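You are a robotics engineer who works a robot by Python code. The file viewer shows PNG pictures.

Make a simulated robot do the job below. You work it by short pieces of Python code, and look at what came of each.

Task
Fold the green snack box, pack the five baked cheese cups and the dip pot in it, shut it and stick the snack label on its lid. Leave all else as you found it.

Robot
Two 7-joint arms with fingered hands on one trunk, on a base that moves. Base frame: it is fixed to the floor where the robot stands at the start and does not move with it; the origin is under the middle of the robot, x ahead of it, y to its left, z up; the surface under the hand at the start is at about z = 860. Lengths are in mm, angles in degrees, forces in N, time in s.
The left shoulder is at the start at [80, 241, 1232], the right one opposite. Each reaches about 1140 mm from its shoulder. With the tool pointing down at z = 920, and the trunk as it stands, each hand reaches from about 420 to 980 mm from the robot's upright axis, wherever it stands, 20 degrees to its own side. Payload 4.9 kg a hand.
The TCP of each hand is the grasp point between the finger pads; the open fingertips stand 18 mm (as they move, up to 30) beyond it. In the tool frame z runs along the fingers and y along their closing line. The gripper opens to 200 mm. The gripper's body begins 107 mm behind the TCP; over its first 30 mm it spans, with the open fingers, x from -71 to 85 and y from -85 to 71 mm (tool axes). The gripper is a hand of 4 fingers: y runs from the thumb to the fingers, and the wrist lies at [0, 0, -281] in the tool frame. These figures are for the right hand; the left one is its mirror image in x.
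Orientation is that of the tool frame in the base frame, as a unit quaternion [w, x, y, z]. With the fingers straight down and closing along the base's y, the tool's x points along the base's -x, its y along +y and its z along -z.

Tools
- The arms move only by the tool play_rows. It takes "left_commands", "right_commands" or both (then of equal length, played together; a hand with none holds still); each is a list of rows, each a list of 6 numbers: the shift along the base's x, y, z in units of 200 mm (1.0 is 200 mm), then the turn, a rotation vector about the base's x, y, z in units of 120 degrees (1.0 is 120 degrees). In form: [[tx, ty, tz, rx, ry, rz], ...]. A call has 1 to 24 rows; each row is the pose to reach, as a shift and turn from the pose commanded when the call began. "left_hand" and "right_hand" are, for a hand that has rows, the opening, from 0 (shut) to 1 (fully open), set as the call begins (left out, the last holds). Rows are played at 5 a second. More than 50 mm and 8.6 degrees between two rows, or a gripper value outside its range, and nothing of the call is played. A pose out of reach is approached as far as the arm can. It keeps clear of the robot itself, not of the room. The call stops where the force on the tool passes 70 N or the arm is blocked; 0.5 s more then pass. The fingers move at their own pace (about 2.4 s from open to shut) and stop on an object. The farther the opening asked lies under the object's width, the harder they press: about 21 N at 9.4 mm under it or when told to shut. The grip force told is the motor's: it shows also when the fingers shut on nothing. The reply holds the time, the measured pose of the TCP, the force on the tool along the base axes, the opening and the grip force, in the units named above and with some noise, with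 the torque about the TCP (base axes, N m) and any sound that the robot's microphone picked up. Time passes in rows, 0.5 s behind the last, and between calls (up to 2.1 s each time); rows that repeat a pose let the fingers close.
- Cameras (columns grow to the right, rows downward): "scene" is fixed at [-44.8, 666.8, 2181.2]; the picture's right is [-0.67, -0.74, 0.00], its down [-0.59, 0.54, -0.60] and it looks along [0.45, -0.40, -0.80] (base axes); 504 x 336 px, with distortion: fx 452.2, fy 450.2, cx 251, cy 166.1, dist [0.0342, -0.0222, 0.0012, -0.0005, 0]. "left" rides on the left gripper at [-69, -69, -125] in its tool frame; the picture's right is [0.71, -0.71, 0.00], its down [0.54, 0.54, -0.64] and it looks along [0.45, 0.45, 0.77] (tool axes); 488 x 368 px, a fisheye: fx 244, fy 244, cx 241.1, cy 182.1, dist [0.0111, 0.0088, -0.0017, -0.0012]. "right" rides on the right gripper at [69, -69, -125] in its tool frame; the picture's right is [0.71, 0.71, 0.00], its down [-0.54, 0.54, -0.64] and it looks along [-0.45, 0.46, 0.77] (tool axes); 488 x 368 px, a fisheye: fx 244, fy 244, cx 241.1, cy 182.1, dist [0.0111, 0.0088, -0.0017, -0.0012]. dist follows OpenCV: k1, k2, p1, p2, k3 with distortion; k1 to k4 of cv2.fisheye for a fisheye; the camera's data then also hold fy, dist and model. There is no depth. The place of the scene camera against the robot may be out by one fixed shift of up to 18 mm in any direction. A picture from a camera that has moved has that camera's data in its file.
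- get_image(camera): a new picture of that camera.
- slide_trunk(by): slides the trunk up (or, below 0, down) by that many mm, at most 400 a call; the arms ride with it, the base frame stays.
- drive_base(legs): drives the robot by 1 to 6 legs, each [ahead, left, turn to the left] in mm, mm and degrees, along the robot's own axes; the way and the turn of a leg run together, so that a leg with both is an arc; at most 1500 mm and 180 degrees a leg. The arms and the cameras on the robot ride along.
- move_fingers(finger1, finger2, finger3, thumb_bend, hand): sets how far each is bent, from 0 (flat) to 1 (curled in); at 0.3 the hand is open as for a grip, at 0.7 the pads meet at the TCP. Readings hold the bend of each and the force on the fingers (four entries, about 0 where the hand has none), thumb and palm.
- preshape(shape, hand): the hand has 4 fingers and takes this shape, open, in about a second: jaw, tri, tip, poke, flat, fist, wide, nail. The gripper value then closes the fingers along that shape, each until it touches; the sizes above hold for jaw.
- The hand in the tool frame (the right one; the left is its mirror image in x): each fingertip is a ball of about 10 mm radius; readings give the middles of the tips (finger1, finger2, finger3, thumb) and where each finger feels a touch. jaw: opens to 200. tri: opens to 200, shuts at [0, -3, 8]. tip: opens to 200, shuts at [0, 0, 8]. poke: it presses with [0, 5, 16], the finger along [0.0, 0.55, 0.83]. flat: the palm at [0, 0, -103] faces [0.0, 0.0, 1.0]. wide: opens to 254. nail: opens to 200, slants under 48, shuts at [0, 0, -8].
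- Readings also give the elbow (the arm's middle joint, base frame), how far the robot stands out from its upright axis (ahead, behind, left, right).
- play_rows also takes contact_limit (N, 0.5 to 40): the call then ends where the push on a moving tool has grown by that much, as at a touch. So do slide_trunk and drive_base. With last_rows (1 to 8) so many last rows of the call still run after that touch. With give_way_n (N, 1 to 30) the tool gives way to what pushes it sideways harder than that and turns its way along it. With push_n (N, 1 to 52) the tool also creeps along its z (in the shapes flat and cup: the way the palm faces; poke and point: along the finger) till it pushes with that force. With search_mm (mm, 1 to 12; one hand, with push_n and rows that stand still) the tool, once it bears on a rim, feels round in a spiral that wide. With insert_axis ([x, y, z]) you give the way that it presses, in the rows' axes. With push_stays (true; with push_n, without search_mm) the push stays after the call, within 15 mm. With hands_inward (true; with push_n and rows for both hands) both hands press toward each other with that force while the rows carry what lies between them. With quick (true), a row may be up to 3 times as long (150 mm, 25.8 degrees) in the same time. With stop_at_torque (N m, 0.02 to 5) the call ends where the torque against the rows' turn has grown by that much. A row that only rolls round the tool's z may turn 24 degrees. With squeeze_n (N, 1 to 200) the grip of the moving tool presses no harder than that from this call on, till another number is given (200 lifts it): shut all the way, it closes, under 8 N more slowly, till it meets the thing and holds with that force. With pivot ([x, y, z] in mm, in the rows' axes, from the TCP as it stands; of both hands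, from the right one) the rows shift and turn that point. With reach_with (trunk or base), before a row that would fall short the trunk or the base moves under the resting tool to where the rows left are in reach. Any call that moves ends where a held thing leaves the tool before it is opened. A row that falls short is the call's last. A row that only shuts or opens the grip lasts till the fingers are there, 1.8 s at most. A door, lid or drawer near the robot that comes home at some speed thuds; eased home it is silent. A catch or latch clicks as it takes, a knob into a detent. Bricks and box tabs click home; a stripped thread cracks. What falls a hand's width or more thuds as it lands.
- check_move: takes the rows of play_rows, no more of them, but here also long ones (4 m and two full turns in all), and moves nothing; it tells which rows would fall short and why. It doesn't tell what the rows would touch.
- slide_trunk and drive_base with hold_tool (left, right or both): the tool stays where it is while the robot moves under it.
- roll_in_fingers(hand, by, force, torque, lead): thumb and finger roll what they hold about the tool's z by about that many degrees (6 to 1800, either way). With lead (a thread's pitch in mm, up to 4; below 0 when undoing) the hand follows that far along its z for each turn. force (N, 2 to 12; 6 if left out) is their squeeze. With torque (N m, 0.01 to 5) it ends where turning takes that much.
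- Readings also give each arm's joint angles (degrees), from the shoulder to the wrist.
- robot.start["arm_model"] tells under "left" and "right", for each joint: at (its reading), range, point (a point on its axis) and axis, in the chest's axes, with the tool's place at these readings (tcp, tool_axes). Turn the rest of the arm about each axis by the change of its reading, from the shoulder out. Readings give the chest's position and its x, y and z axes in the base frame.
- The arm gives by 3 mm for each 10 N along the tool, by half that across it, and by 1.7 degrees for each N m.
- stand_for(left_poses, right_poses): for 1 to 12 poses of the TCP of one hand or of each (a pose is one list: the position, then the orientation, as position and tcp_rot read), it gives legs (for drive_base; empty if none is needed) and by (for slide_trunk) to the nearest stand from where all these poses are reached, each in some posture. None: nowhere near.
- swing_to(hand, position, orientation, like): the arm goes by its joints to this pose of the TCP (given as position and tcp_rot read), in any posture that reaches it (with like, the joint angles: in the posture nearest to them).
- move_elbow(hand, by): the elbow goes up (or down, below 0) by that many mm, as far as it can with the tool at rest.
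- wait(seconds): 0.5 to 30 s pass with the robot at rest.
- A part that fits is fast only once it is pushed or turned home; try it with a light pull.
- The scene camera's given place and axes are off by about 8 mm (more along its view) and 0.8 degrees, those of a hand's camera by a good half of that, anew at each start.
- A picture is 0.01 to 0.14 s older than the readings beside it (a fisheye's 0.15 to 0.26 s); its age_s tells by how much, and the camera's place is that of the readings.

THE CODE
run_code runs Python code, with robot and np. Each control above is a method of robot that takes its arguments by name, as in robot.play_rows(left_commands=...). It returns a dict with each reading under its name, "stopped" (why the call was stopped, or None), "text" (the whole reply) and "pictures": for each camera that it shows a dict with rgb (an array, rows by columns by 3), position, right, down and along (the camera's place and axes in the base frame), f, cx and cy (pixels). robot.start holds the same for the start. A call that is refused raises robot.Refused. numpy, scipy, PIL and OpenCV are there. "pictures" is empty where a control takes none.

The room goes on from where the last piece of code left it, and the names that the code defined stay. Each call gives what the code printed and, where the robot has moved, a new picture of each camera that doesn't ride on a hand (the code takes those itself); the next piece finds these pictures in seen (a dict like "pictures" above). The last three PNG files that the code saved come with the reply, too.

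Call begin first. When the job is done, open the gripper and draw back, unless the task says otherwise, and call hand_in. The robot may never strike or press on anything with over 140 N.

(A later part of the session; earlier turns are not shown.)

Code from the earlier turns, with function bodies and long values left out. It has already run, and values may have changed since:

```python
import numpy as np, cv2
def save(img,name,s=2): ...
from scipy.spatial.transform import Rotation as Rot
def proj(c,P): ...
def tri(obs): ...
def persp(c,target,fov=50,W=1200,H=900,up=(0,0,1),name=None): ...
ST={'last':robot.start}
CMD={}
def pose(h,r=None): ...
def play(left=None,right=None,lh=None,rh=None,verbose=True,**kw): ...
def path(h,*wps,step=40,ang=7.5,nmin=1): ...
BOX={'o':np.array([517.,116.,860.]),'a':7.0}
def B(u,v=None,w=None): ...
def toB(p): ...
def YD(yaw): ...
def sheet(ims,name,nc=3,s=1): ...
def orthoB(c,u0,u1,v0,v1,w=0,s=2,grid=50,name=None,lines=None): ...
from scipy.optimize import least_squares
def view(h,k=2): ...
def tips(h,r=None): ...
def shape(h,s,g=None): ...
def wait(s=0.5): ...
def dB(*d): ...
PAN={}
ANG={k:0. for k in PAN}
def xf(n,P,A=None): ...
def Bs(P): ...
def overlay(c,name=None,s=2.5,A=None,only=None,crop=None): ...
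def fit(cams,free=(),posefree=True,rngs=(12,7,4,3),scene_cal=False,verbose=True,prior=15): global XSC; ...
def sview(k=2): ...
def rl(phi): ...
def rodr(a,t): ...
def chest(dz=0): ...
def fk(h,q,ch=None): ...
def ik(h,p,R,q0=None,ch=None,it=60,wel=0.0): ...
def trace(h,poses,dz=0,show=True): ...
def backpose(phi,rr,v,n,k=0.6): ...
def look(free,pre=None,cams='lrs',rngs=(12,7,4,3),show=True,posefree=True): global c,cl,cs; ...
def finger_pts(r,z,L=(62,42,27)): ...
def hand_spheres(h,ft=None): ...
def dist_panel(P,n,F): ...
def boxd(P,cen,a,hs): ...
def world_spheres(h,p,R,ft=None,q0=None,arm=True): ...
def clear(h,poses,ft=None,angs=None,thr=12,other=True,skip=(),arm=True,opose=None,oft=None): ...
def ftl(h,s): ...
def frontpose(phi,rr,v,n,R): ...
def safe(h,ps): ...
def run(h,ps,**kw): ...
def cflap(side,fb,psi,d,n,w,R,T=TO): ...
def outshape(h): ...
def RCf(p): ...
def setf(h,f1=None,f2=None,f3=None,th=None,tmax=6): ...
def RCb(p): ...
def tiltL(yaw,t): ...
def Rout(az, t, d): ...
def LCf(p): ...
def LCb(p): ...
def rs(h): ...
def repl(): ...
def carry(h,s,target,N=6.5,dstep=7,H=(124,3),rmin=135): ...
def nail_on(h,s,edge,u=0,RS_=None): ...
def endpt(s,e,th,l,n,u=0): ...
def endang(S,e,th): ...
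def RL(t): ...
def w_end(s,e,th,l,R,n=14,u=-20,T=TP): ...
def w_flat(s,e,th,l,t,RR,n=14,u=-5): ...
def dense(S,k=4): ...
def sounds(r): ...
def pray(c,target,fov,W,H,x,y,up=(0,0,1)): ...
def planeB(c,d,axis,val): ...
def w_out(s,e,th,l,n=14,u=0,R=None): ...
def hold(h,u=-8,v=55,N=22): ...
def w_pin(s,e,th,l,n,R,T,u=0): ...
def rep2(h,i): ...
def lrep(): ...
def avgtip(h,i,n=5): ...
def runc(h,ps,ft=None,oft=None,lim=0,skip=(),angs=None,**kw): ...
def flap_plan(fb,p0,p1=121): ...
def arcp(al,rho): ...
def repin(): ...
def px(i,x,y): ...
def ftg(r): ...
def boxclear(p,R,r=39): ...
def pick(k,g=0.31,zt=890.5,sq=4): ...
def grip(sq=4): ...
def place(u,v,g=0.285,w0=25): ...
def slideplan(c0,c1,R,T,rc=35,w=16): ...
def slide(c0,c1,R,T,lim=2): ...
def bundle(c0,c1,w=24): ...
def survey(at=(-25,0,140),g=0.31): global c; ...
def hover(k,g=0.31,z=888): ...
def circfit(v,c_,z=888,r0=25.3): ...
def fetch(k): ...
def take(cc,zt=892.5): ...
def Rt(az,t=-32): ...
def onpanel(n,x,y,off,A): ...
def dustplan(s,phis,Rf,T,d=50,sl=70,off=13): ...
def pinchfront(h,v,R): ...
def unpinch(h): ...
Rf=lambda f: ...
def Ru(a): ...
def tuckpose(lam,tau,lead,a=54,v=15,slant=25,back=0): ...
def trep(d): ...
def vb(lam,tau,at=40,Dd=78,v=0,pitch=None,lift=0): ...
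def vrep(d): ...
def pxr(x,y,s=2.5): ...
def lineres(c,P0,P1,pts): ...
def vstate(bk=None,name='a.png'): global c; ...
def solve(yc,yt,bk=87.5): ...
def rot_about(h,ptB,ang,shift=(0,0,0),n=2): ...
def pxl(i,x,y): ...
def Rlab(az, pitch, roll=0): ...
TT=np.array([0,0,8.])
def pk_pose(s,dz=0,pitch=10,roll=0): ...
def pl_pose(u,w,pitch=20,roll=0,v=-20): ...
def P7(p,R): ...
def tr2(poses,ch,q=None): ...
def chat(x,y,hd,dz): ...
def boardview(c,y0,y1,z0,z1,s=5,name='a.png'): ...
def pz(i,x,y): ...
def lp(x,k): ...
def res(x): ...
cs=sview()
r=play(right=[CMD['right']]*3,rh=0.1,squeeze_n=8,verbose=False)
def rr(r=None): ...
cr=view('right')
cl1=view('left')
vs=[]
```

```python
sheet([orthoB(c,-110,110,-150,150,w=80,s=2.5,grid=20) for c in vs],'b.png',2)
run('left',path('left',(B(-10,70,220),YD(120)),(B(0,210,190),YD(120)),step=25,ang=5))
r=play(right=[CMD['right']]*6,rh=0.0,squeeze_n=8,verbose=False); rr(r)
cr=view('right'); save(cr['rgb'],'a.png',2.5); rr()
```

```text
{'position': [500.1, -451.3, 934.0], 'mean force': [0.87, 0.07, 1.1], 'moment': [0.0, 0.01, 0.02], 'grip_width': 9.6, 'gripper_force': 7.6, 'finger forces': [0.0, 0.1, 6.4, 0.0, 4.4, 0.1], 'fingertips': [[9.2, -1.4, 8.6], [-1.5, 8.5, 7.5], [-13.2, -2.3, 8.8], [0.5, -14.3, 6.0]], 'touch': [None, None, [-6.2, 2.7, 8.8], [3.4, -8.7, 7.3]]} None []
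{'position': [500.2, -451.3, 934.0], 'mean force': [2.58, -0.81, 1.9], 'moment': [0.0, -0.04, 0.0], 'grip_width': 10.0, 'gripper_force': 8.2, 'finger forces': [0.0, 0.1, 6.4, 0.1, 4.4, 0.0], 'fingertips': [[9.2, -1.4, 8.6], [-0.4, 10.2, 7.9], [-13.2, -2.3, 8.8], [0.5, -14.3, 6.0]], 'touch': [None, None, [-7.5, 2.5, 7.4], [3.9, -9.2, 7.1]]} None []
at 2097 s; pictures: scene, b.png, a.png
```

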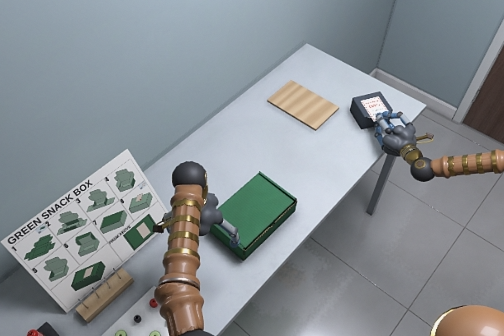

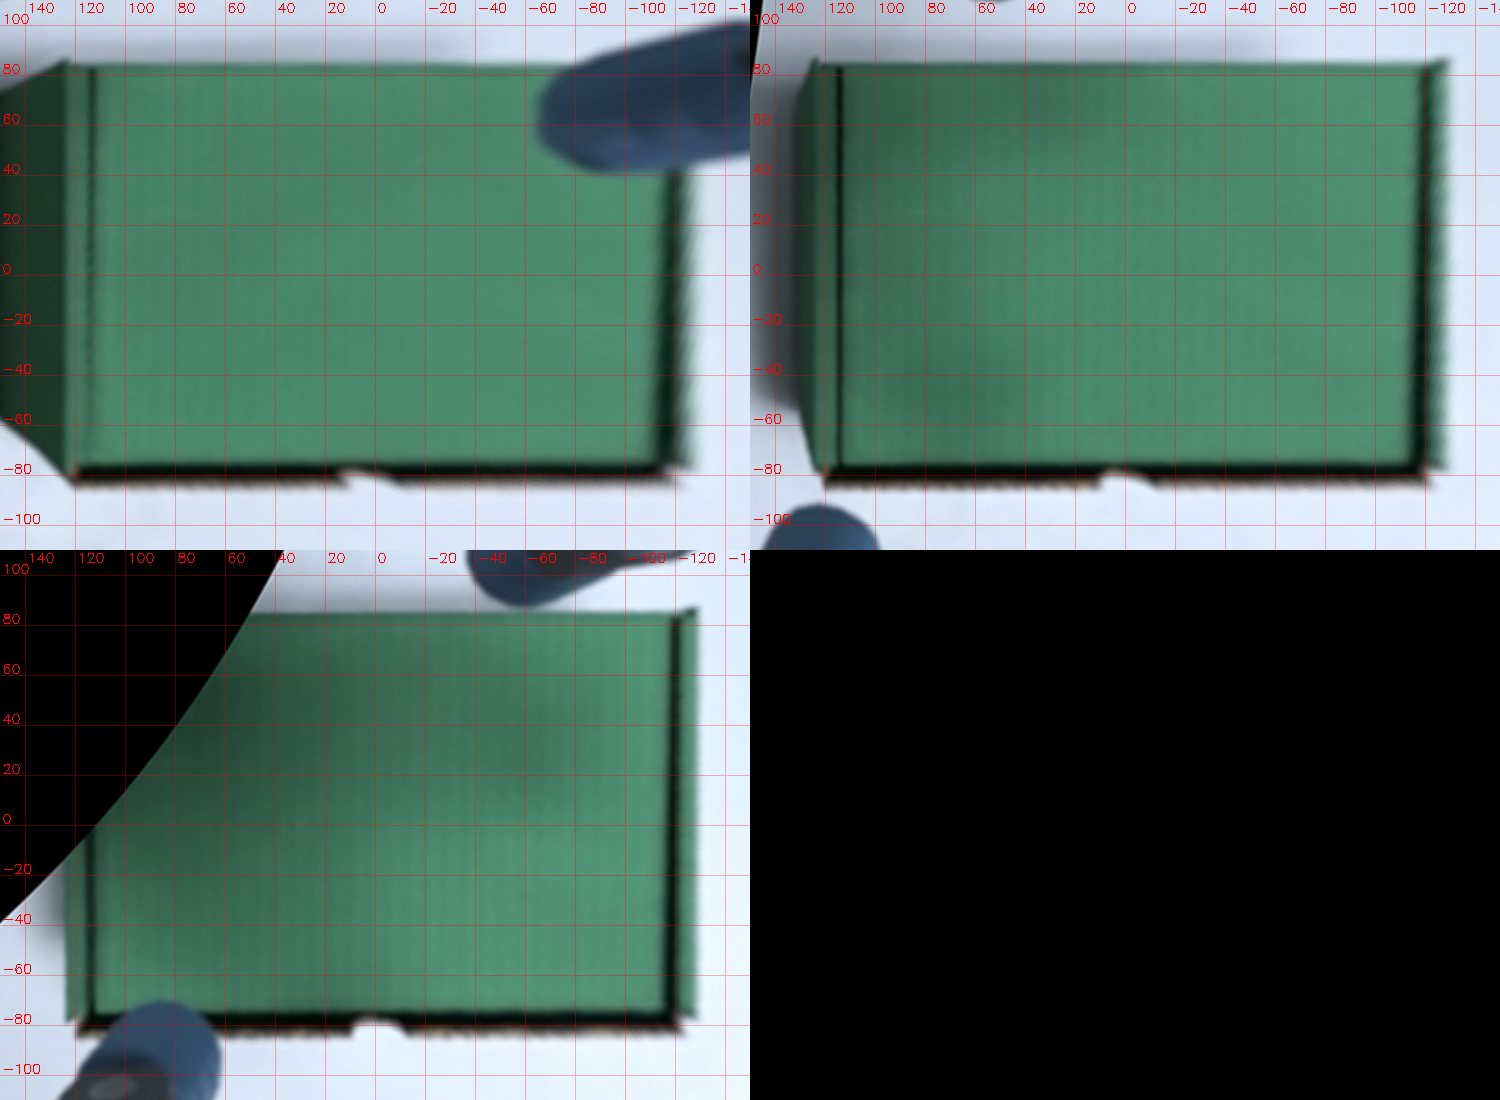

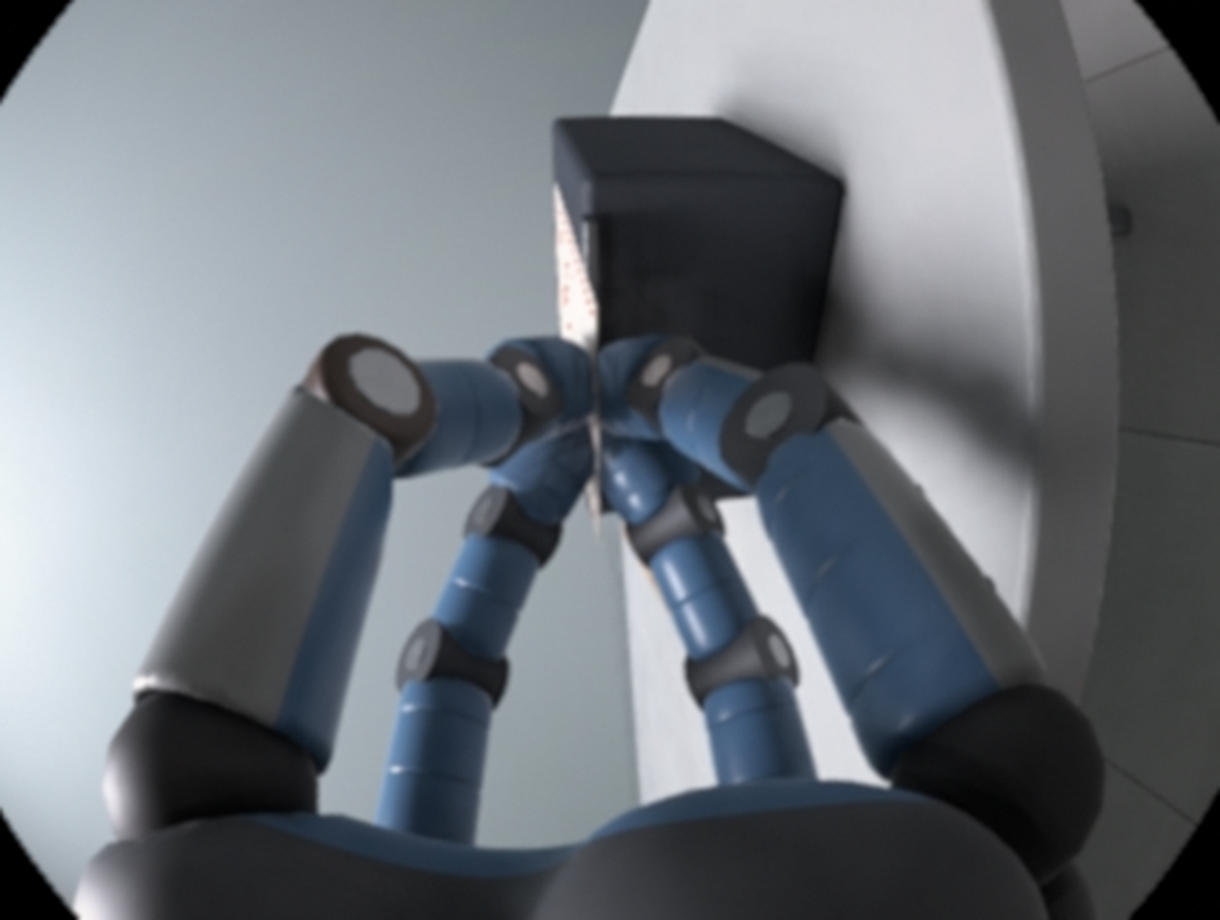

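```python
r=wait(1.0); rr(r)
ims=[]
for s,dz in [(11,3),(10.5,7),(10.5,12)]:
    r=run('right',path('right',pk_pose(s,dz,8,90),step=1.5)+[pk_pose(s,dz,8,90)]*2,contact_limit=8); rr(r)
    cr=view('right'); ims.append(cr['rgb'][20:260,130:400])
    if r['stopped'] or np.linalg.norm(r['right_wrist_force'])>7: break
sheet(ims,'a.png',3,2.2)
```

```text
{'position': [500.1, -451.3, 934.0], 'mean force': [2.68, -0.48, 2.03], 'moment': [0.0, -0.05, 0.0], 'grip_width': 10.0, 'gripper_force': 7.8, 'finger forces': [0.0, 0.0, 6.5, 0.1, 4.4, 0.0], 'fingertips': [[9.2, -1.4, 8.6], [-0.4, 10.2, 7.9], [-13.2, -2.3, 8.8], [0.5, -14.3, 6.0]], 'touch': [None, None, [-7.3, 2.3, 8.2], [4.3, -9.3, 6.6]]} None []
{'position': [500.1, -450.9, 937.1], 'mean force': [0.02, 0.03, 0.16], 'moment': [-0.03, 0.0, 0.02], 'grip_width': 7.7, 'gripper_force': 5.8, 'finger forces': [0.1, 0.0, 5.1, 0.1, 3.6, 0.0], 'fingertips': [[10.8, -1.4, 7.5], [-0.4, 10.2, 7.9], [-11.5, -1.6, 7.7], [0.0, -14.0, 6.8]], 'touch': [None, None, [-7.0, 2.4, 9.8], [3.9, -9.6, 7.9]]} None []
{'position': [498.9, -450.2, 941.8], 'mean force': [-0.12, -0.01, -0.12], 'moment': [-0.01, 0.0, 0.02], 'grip_width': 7.9, 'gripper_force': 5.4, 'finger forces': [0.0, 0.0, 4.8, 0.1, 3.6, 0.1], 'fingertips': [[10.8, -1.4, 7.5], [-0.4, 10.2, 7.9], [-11.5, -1.6, 7.7], [0.0, -14.0, 6.8]], 'touch': [None, None, [-6.5, 2.7, 7.6], [3.9, -8.5, 7.9]]} None []
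{'position': [501.0, -449.8, 945.5], 'mean force': [0.17, -0.15, 0.23], 'moment': [0.03, 0.02, 0.04], 'grip_width': 9.4, 'gripper_force': 6.1, 'finger forces': [0.0, 0.0, 4.4, 0.1, 3.1, 0.0], 'fingertips': [[10.8, -1.4, 7.5], [-0.4, 10.2, 7.9], [-11.5, -1.6, 7.7], [0.4, -15.0, 6.0]], 'touch': [None, None, [-7.4, 2.6, 7.7], [3.6, -8.7, 6.7]]} None []
at 2103 s; pictures: scene, a.png
```

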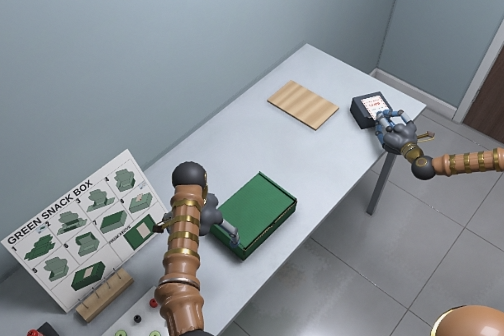

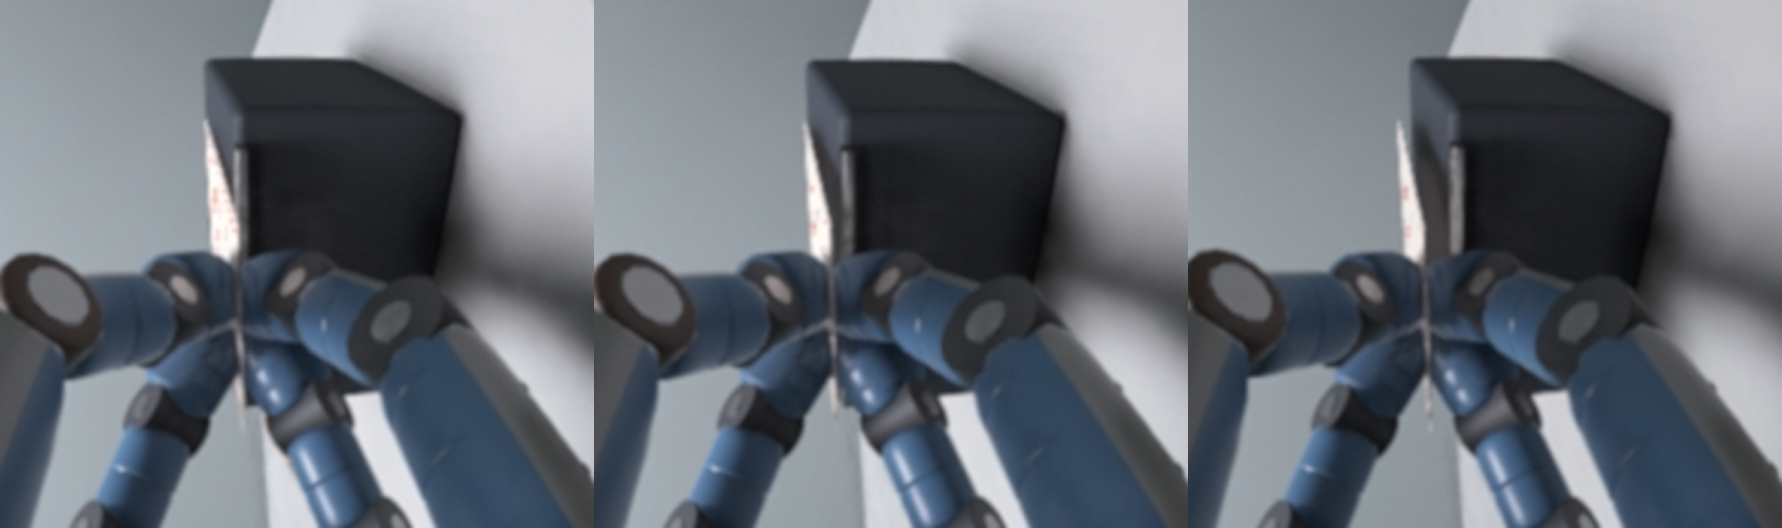

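```python
ims=[cr['rgb'][20:260,130:400]]
for s,dz in [(5,45),(-60,70)]:
    r=run('right',path('right',pk_pose(s,dz,8,90),step=8)+[pk_pose(s,dz,8,90)]*2); rr(r)
    cr=view('right'); ims.append(cr['rgb'][20:260,130:400])
    if r['stopped']: break
sheet(ims,'a.png',3,2.2)
cs=sview(); save(cs['rgb'][60:200,300:480],'b.png',6)
```

```text
{'position': [493.6, -447.4, 977.8], 'mean force': [0.04, -0.2, 0.25], 'moment': [-0.01, 0.03, 0.0], 'grip_width': 9.4, 'gripper_force': 4.8, 'finger forces': [0.0, 0.1, 4.5, 0.0, 3.1, 0.0], 'fingertips': [[10.8, -1.4, 7.5], [-0.4, 10.2, 7.9], [-11.5, -1.6, 7.7], [0.4, -15.0, 6.0]], 'touch': [None, None, [-6.8, 3.5, 8.4], [3.5, -9.2, 6.8]]} None []
{'position': [435.8, -421.6, 1003.0], 'mean force': [-0.04, -0.05, 0.2], 'moment': [-0.03, -0.03, 0.0], 'grip_width': 9.4, 'gripper_force': 5.5, 'finger forces': [0.1, 0.0, 4.4, 0.0, 3.1, 0.0], 'fingertips': [[10.8, -1.4, 7.5], [-0.4, 10.2, 7.9], [-11.5, -1.6, 7.7], [-0.1, -14.8, 5.2]], 'touch': [None, None, [-7.3, 3.5, 8.4], [3.6, -8.0, 6.5]]} None []
at 2108 s; pictures: scene, a.png, b.png
```

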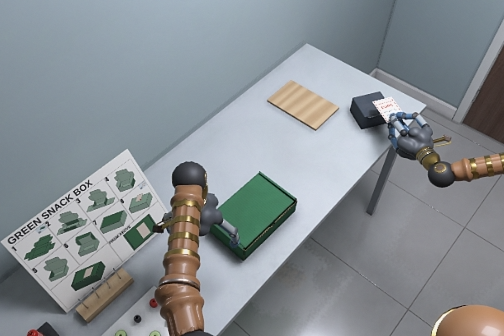

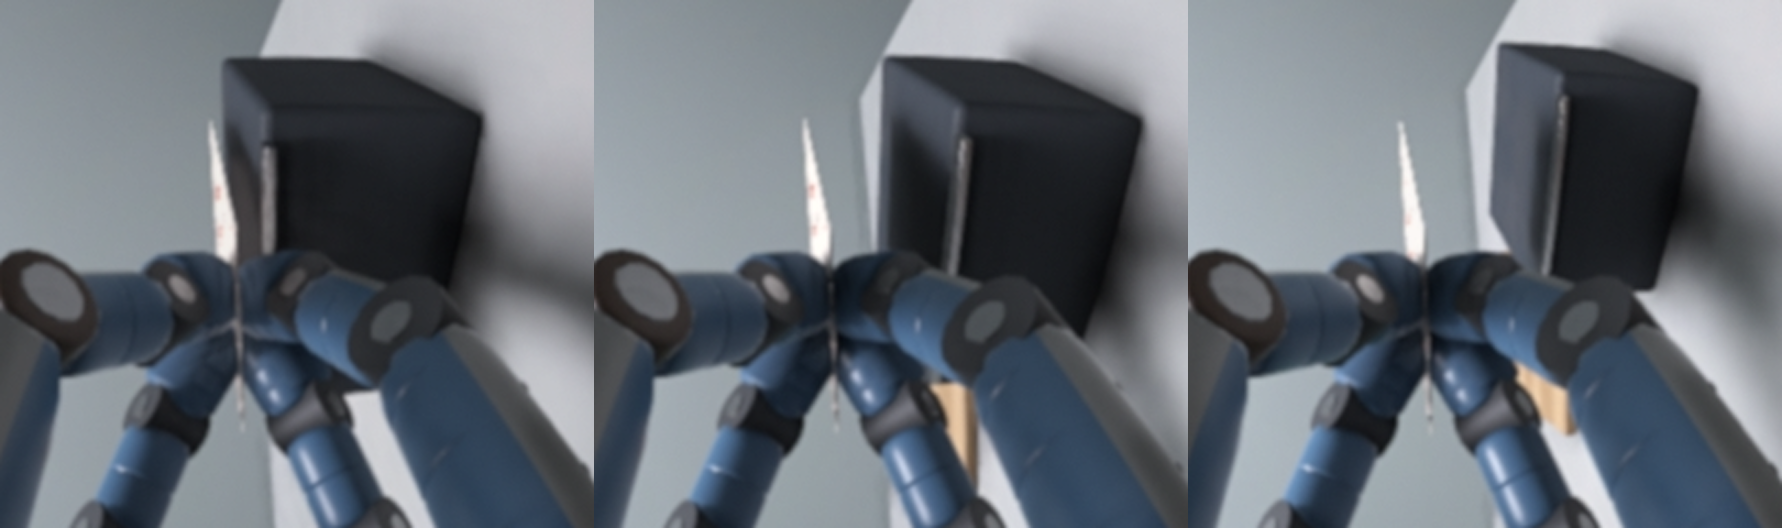

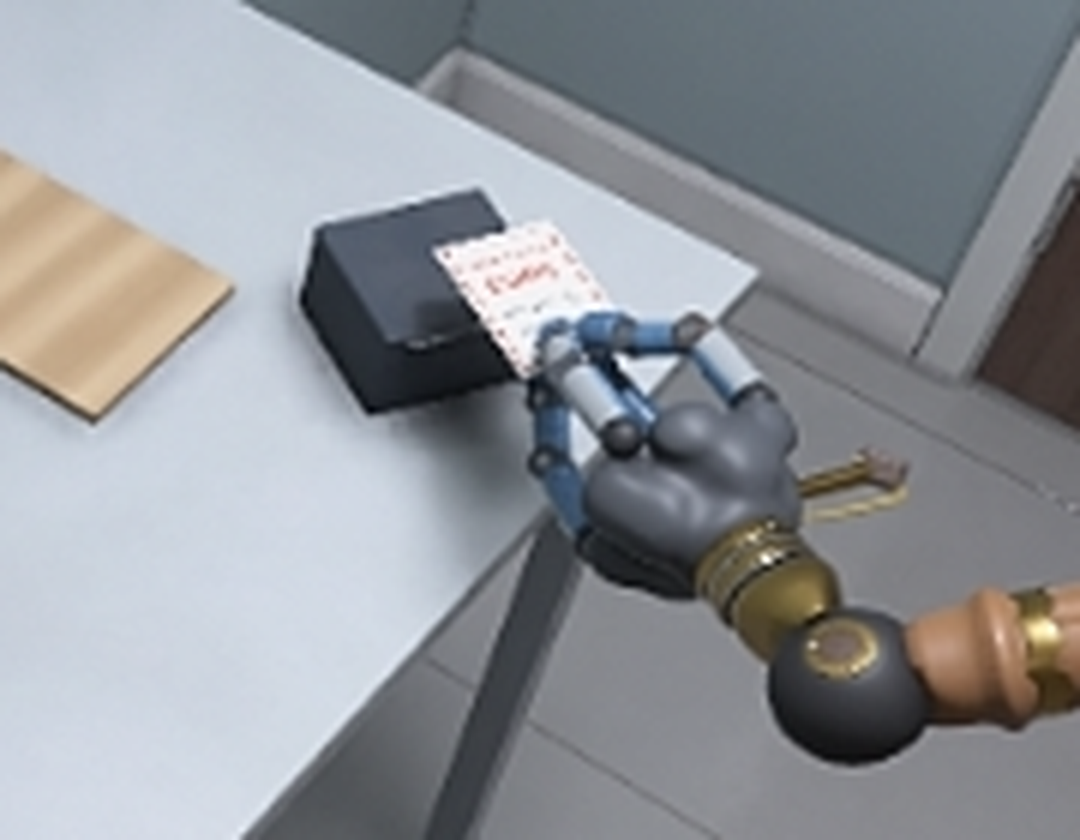

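```python
ps=path('right',pk_pose(-100,80,8,90),pl_pose(-60,160,pitch=14,roll=90),step=15,ang=2.5)
print(len(ps))
print(clear('right',ps,ft=ST['last']['right_fingertips'],oft=ST['last']['left_fingertips']))
r=run('right',ps+[ps[-1]]*2); rr(r)
cr=view('right'); cl=view('left')
save(cr['rgb'],'a.png',2.5); save(cl['rgb'],'b.png',2.5)
```

```text
41
right n 41 joint margin (27, 0) | 
{}
{'position': [455.4, 157.0, 1018.0], 'mean force': [0.49, 0.3, 0.24], 'moment': [0.01, 0.02, -0.01], 'grip_width': 9.1, 'gripper_force': 5.5, 'finger forces': [0.1, 0.0, 4.7, 0.1, 3.1, 0.0], 'fingertips': [[10.8, -1.4, 7.5], [-0.4, 10.2, 7.9], [-12.0, -0.5, 6.9], [-0.1, -14.8, 5.2]], 'touch': [None, None, [-7.1, 2.3, 8.4], [4.4, -9.1, 7.8]]} None []
at 2118 s; pictures: scene, a.png, b.png
```

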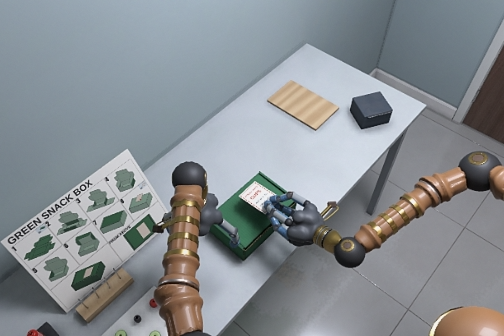

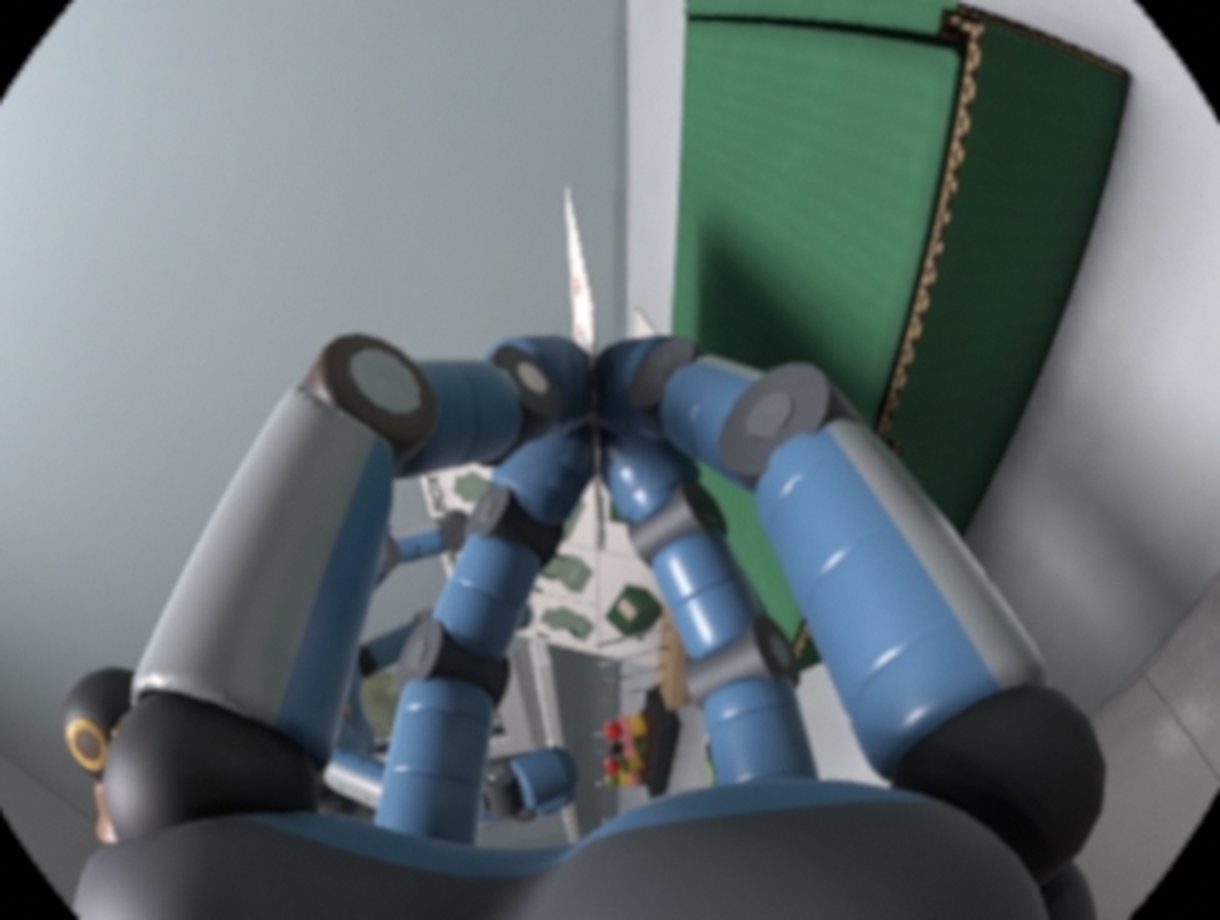

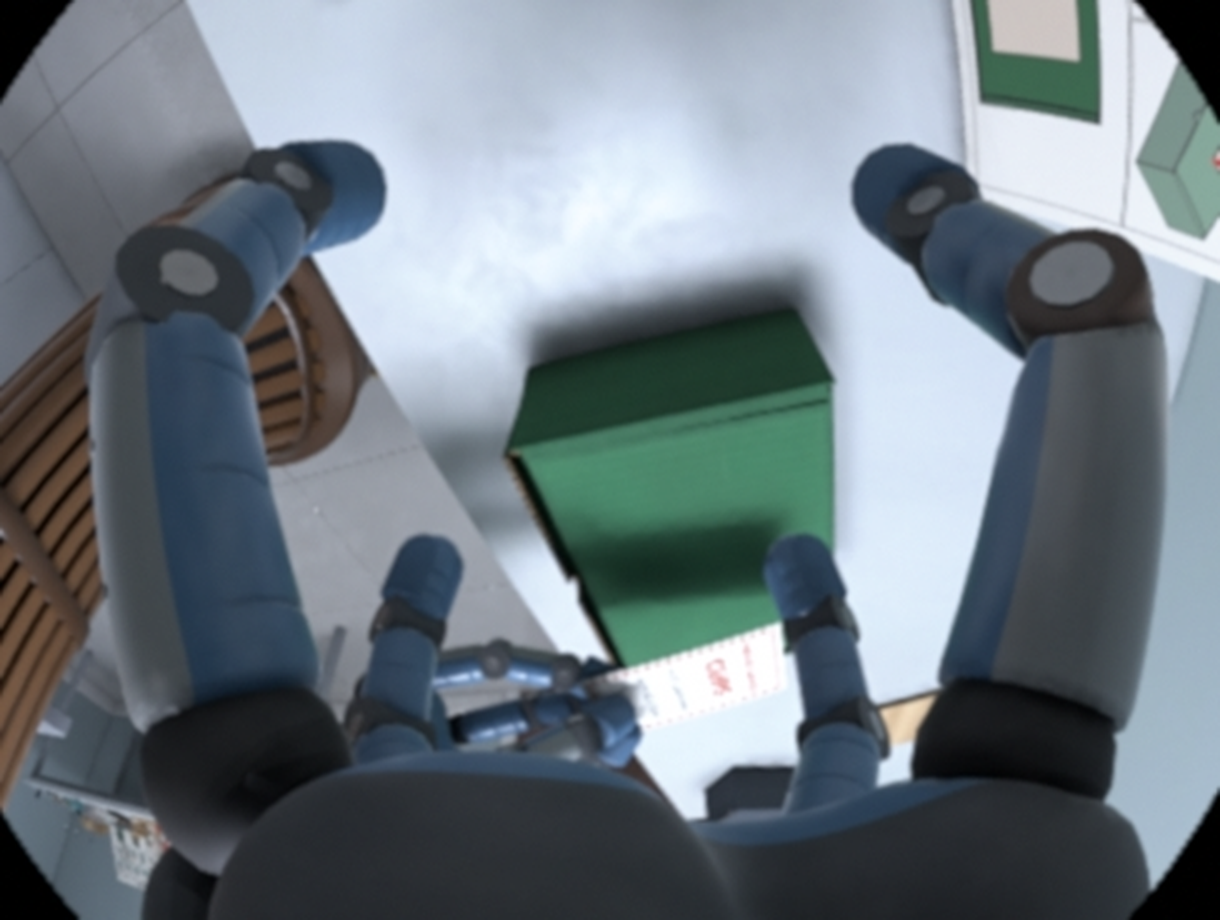

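```python
ps=path('right',pl_pose(-45,135,pitch=20,roll=90),step=6,ang=1.5)
r=runc('right',ps+[ps[-1]]*2,lim=5); rr(r)
rs('left')
ps=path('left',(B(20,120,215),YD(125)),step=20,ang=4)
r=runc('left',ps+[ps[-1]]*2,lim=10)
cr=view('right',3); cl=view('left',3)
save(cr['rgb'],'a.png',2.5); save(cl['rgb'],'b.png',2.5)
persp(cl,B(0,-20,120),fov=45,up=dB(1,0,0),name='c.png')
```

```text
right n 7 joint margin (41, 0) | 
{'position': [472.4, 155.7, 995.6], 'mean force': [-0.02, 0.2, -0.21], 'moment': [0.0, 0.0, -0.01], 'grip_width': 9.1, 'gripper_force': 5.8, 'finger forces': [0.1, 0.1, 4.6, 0.0, 3.0, 0.1], 'fingertips': [[10.8, -1.4, 7.5], [-0.4, 10.2, 7.9], [-12.4, -2.1, 6.5], [-0.1, -14.8, 5.2]], 'touch': [None, None, [-7.1, 1.9, 8.0], [3.6, -8.7, 7.3]]} None []
left n 7 joint margin (27, 2) |
at 2124 s; pictures: scene, a.png, b.png, c.png
```

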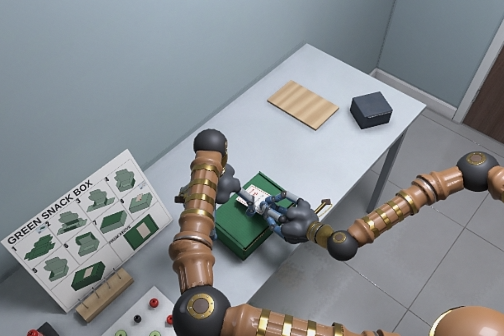

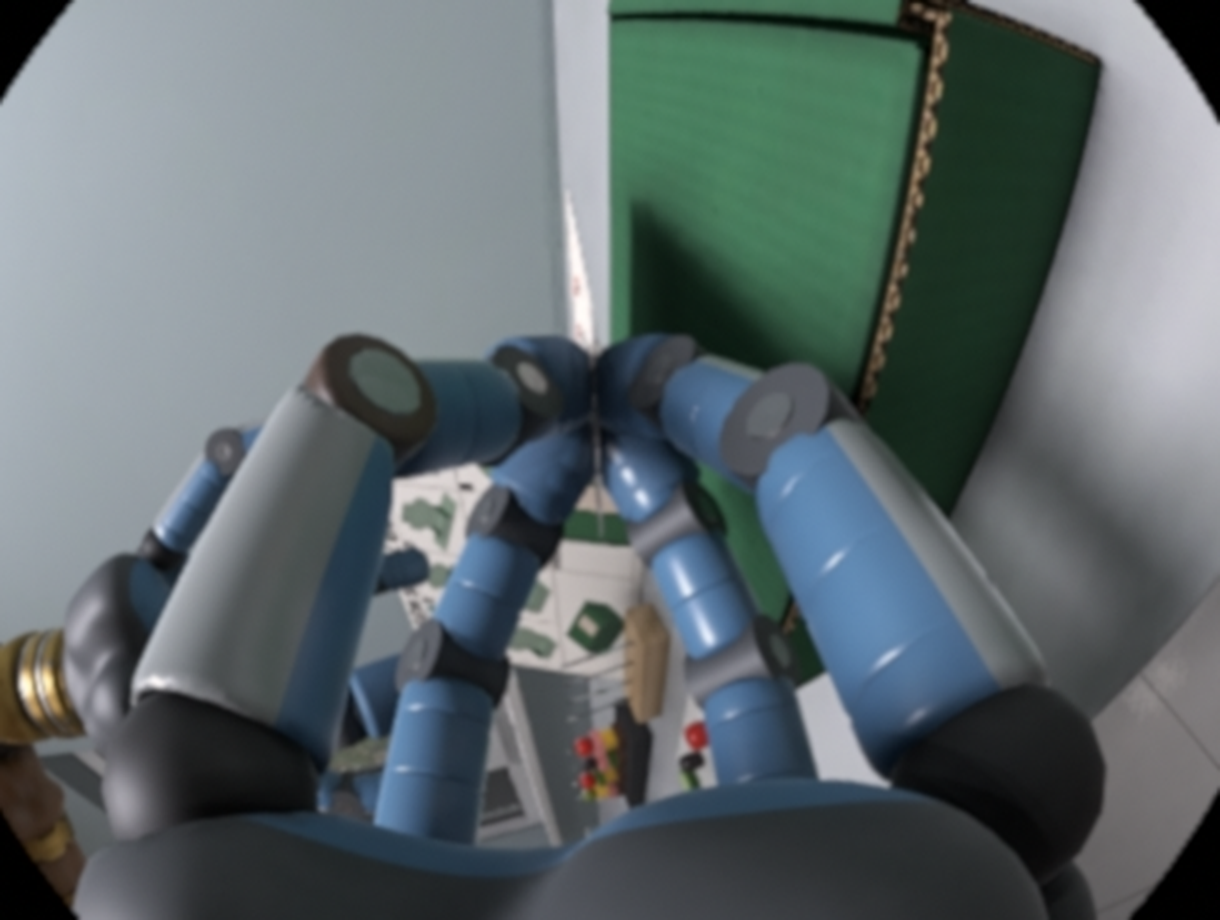

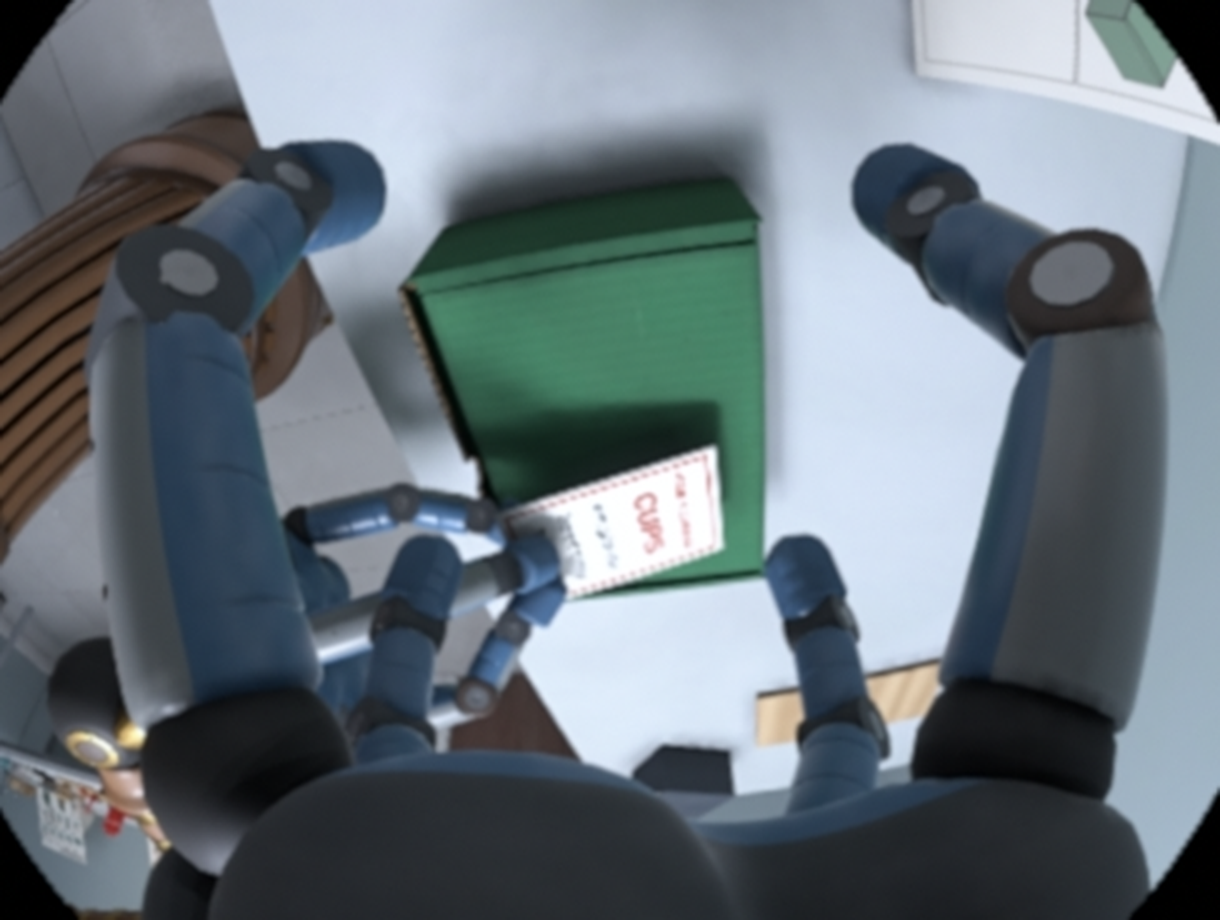

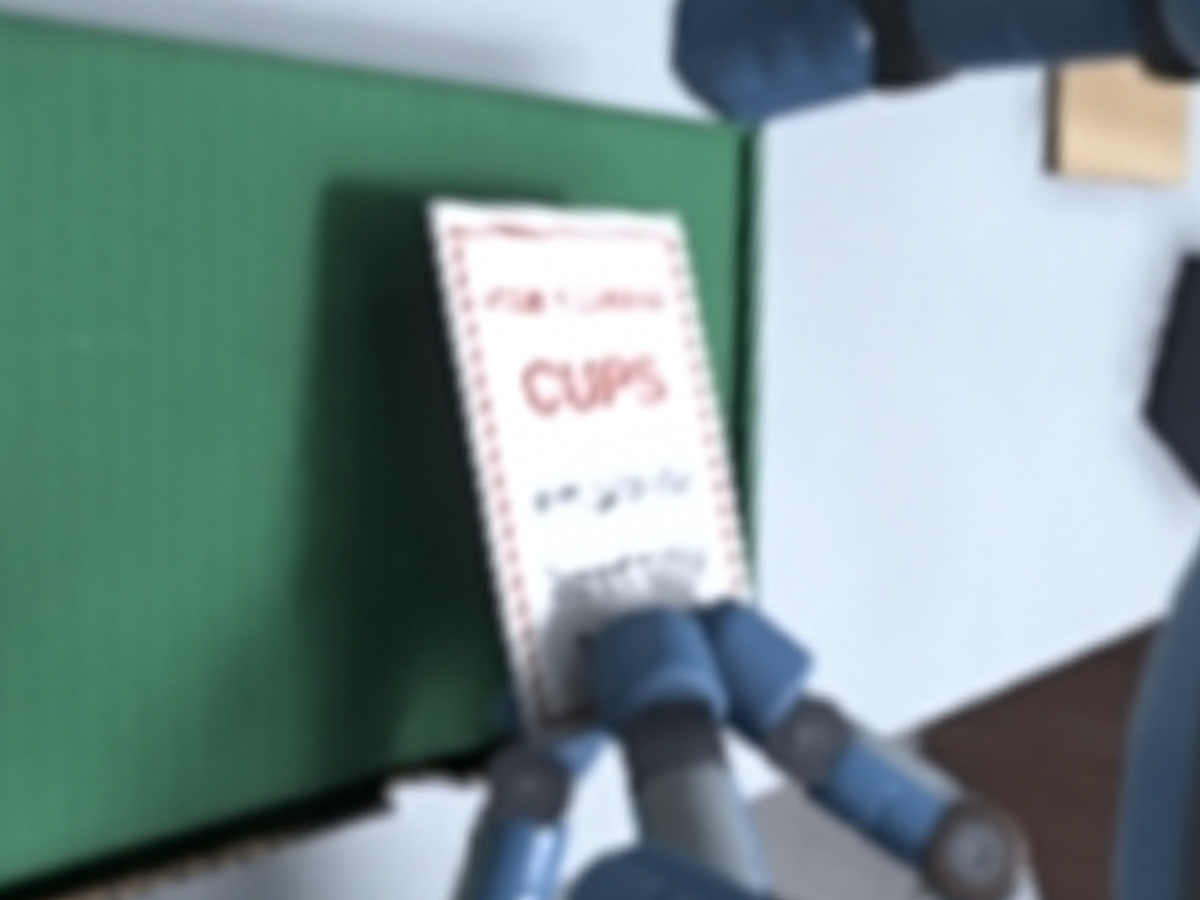

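```python
clA,crA=cl,cr
ps=path('left',(B(65,60,235),YD(100)),step=20,ang=4)
r=runc('left',ps+[ps[-1]]*2,lim=10)
clB=view('left',3)
save(clB['rgb'],'b.png',2.5); rr()
```

```text
left n 9 joint margin (26, 4) | 
{'position': [472.4, 156.6, 995.1], 'mean force': [0.13, -0.05, 0.15], 'moment': [-0.02, 0.0, 0.01], 'grip_width': 9.1, 'gripper_force': 5.1, 'finger forces': [0.0, 0.1, 4.7, 0.1, 3.0, 0.0], 'fingertips': [[10.8, -1.4, 7.5], [-0.4, 10.2, 7.9], [-12.4, -2.1, 6.5], [-0.1, -14.8, 5.2]], 'touch': [None, None, [-7.1, 2.1, 7.8], [4.1, -8.7, 6.6]]} None []
at 2126 s; pictures: scene, b.png
```

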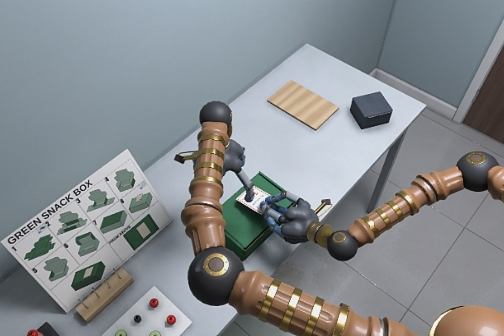

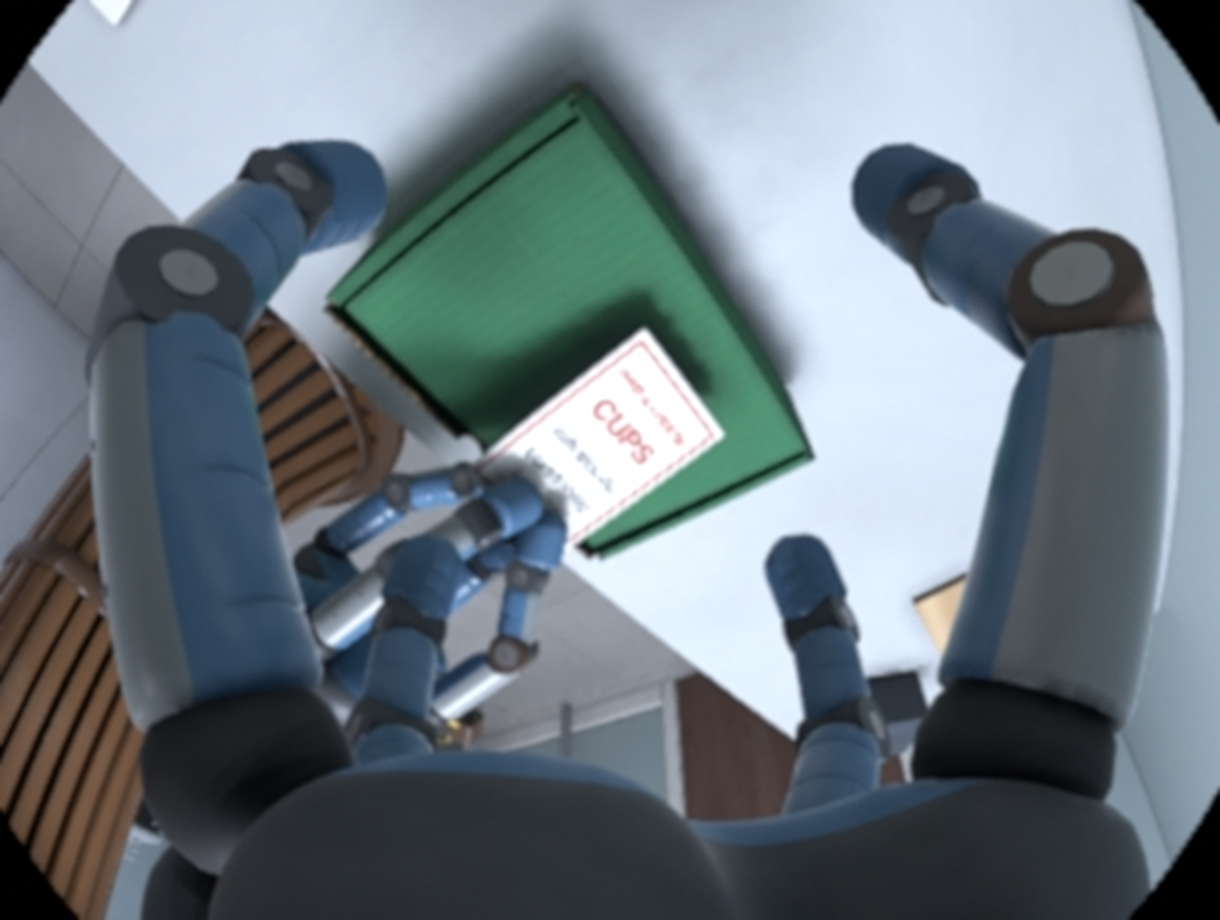

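```python
def px(x,y,s=2.5): return np.array([(x+0.5)/s-0.5,(y+0.5)/s-0.5])
LL,LW=111.5,75
LC={'FL':[LL/2,LW/2,0],'FR':[LL/2,-LW/2,0],'NL':[-LL/2,LW/2,0],'NR':[-LL/2,-LW/2,0]}
obs=[(clA,'FL',px(716,445)),(clA,'FR',px(722,550)),(clA,'NL',px(496,514)),(clB,'FL',px(644,327)),(clB,'FR',px(725,434)),(clB,'NL',px(473,464)),(crA,'FR',px(567,186)),(crA,'NL',px(602,549))]
for k in ['FL','FR','NL']:
    p,e=tri([(c_,*uv) for c_,kk,uv in obs if kk==k]); print(k,toB(p).round(1),e)
def labres(x,obs):
    R=Rot.from_euler('ZYX',x[3:6],degrees=True)
    return np.concatenate([proj(c_,B(x[:3]+R.apply(LC[k])))-uv for c_,k,uv in obs])
s=least_squares(labres,[0,-20,120,0,14,0],args=(obs,)); print(s.x.round(1),s.fun.round(1))
xl=s.x; Rl=Rot.from_euler('ZYX',xl[3:6],degrees=True)
for k in LC: print(k,(xl[:3]+Rl.apply(LC[k])).round(1))
p,R=pose('right'); print('tips',tips('right').round(1), 'cmd tip',toB(CMD['right'][0]+CMD['right'][1].apply(TT)).round(1))
sheet([overlay(c_,s=1.6,only=['lid','front','eL','eR','sL','sR']) for c_ in (clA,clB,crA)],'a.png',2)
```

```text
FL [ 53.8  21.8 111.2] [array([ 0.2, -0.3]), array([-0.1,  0.4])]
FR [ 54.1 -57.2 109.9] [array([ 0.3, -1.2]), array([-0.2,  1.1]), array([-0.5, -0.3])]
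NL [-53.7  19.  135.9] [array([ 1.8, -1.2]), array([-2.4,  1.9]), array([ 0.4, -1.9])]
[ -0.  -18.6 123.1  -0.5  15.5  -2.8] [-0.4 -0.6  0.1 -1.4  1.5 -1.2  1.1  0.7 -0.5  0.8 -2.7  2.  -0.4  0.4
  0.1 -1.3]
FL [ 53.6  18.4 106.4]
FR [ 53.9 -56.5 109.9]
NL [-53.9  19.3 136.2]
NR [-53.6 -55.6 139.7]
tips [[-46.2 -27.4 126.3]
 [-45.9 -11.2 125.9]
 [-41.3 -11.4 142.5]
 [-42.5 -29.1 143.2]] cmd tip [-45. -20. 135.]
at 2126 s; pictures: a.png
```

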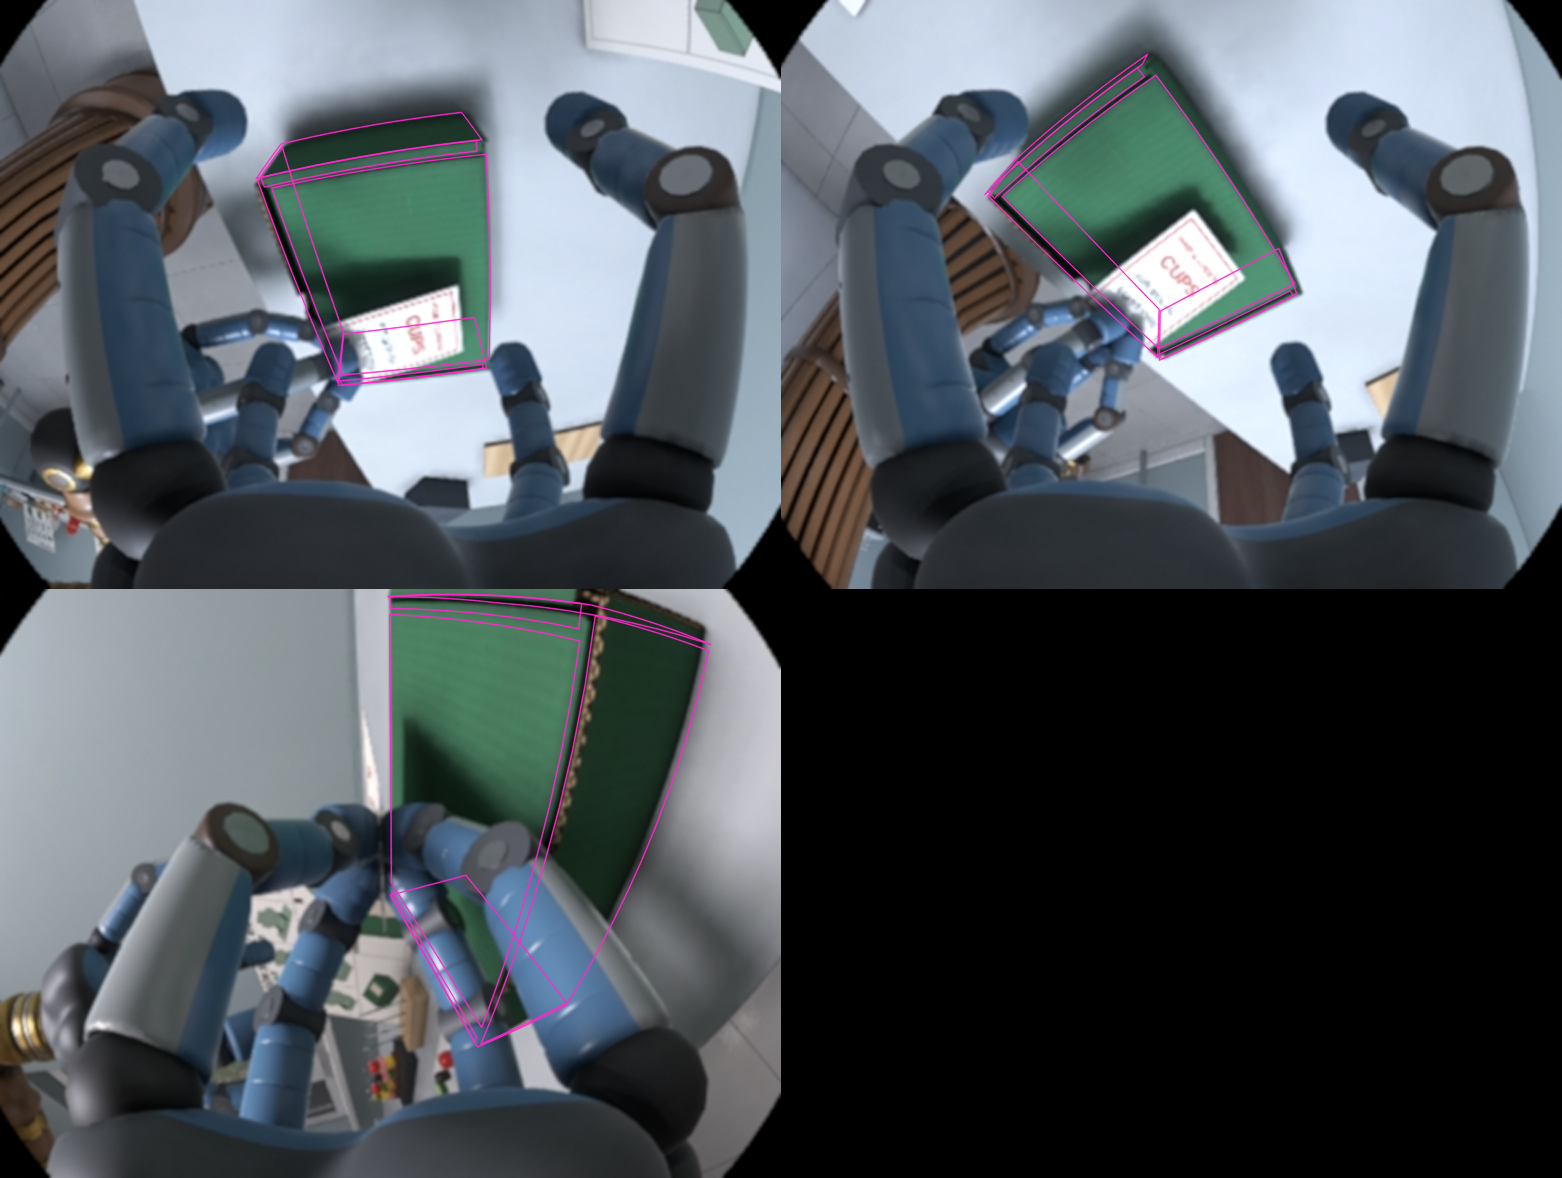

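```python
r=shape('left','poke'); r=wait(1.5)
print(r['left_fingertips'],r['left_bend'],r['left_grip_width'])
cl=view('left'); save(cl['rgb'],'b.png',2.5); cs=sview(); save(cs['rgb'][100:290,150:370],'c.png',5); rr()
```

```text
[[-34.2, -0.4, -37.4], [-0.2, 34.1, -39.6], [33.5, -0.3, -38.2], [-0.4, 0.3, 8.8]] [0.75, 0.75, 0.75, 0.83] 0.0
{'position': [472.4, 156.7, 995.1], 'mean force': [0.07, -0.21, 0.41], 'moment': [-0.01, 0.01, 0.02], 'grip_width': 9.6, 'gripper_force': 4.9, 'finger forces': [0.1, 0.1, 4.0, 0.1, 3.3, 0.0], 'fingertips': [[10.8, -1.4, 7.5], [-0.4, 10.2, 7.9], [-12.4, -2.1, 6.5], [-0.1, -14.8, 5.2]], 'touch': [None, None, [-6.6, 2.0, 8.2], [3.9, -9.4, 7.2]]} None []
at 2130 s; pictures: scene, b.png, c.png
```

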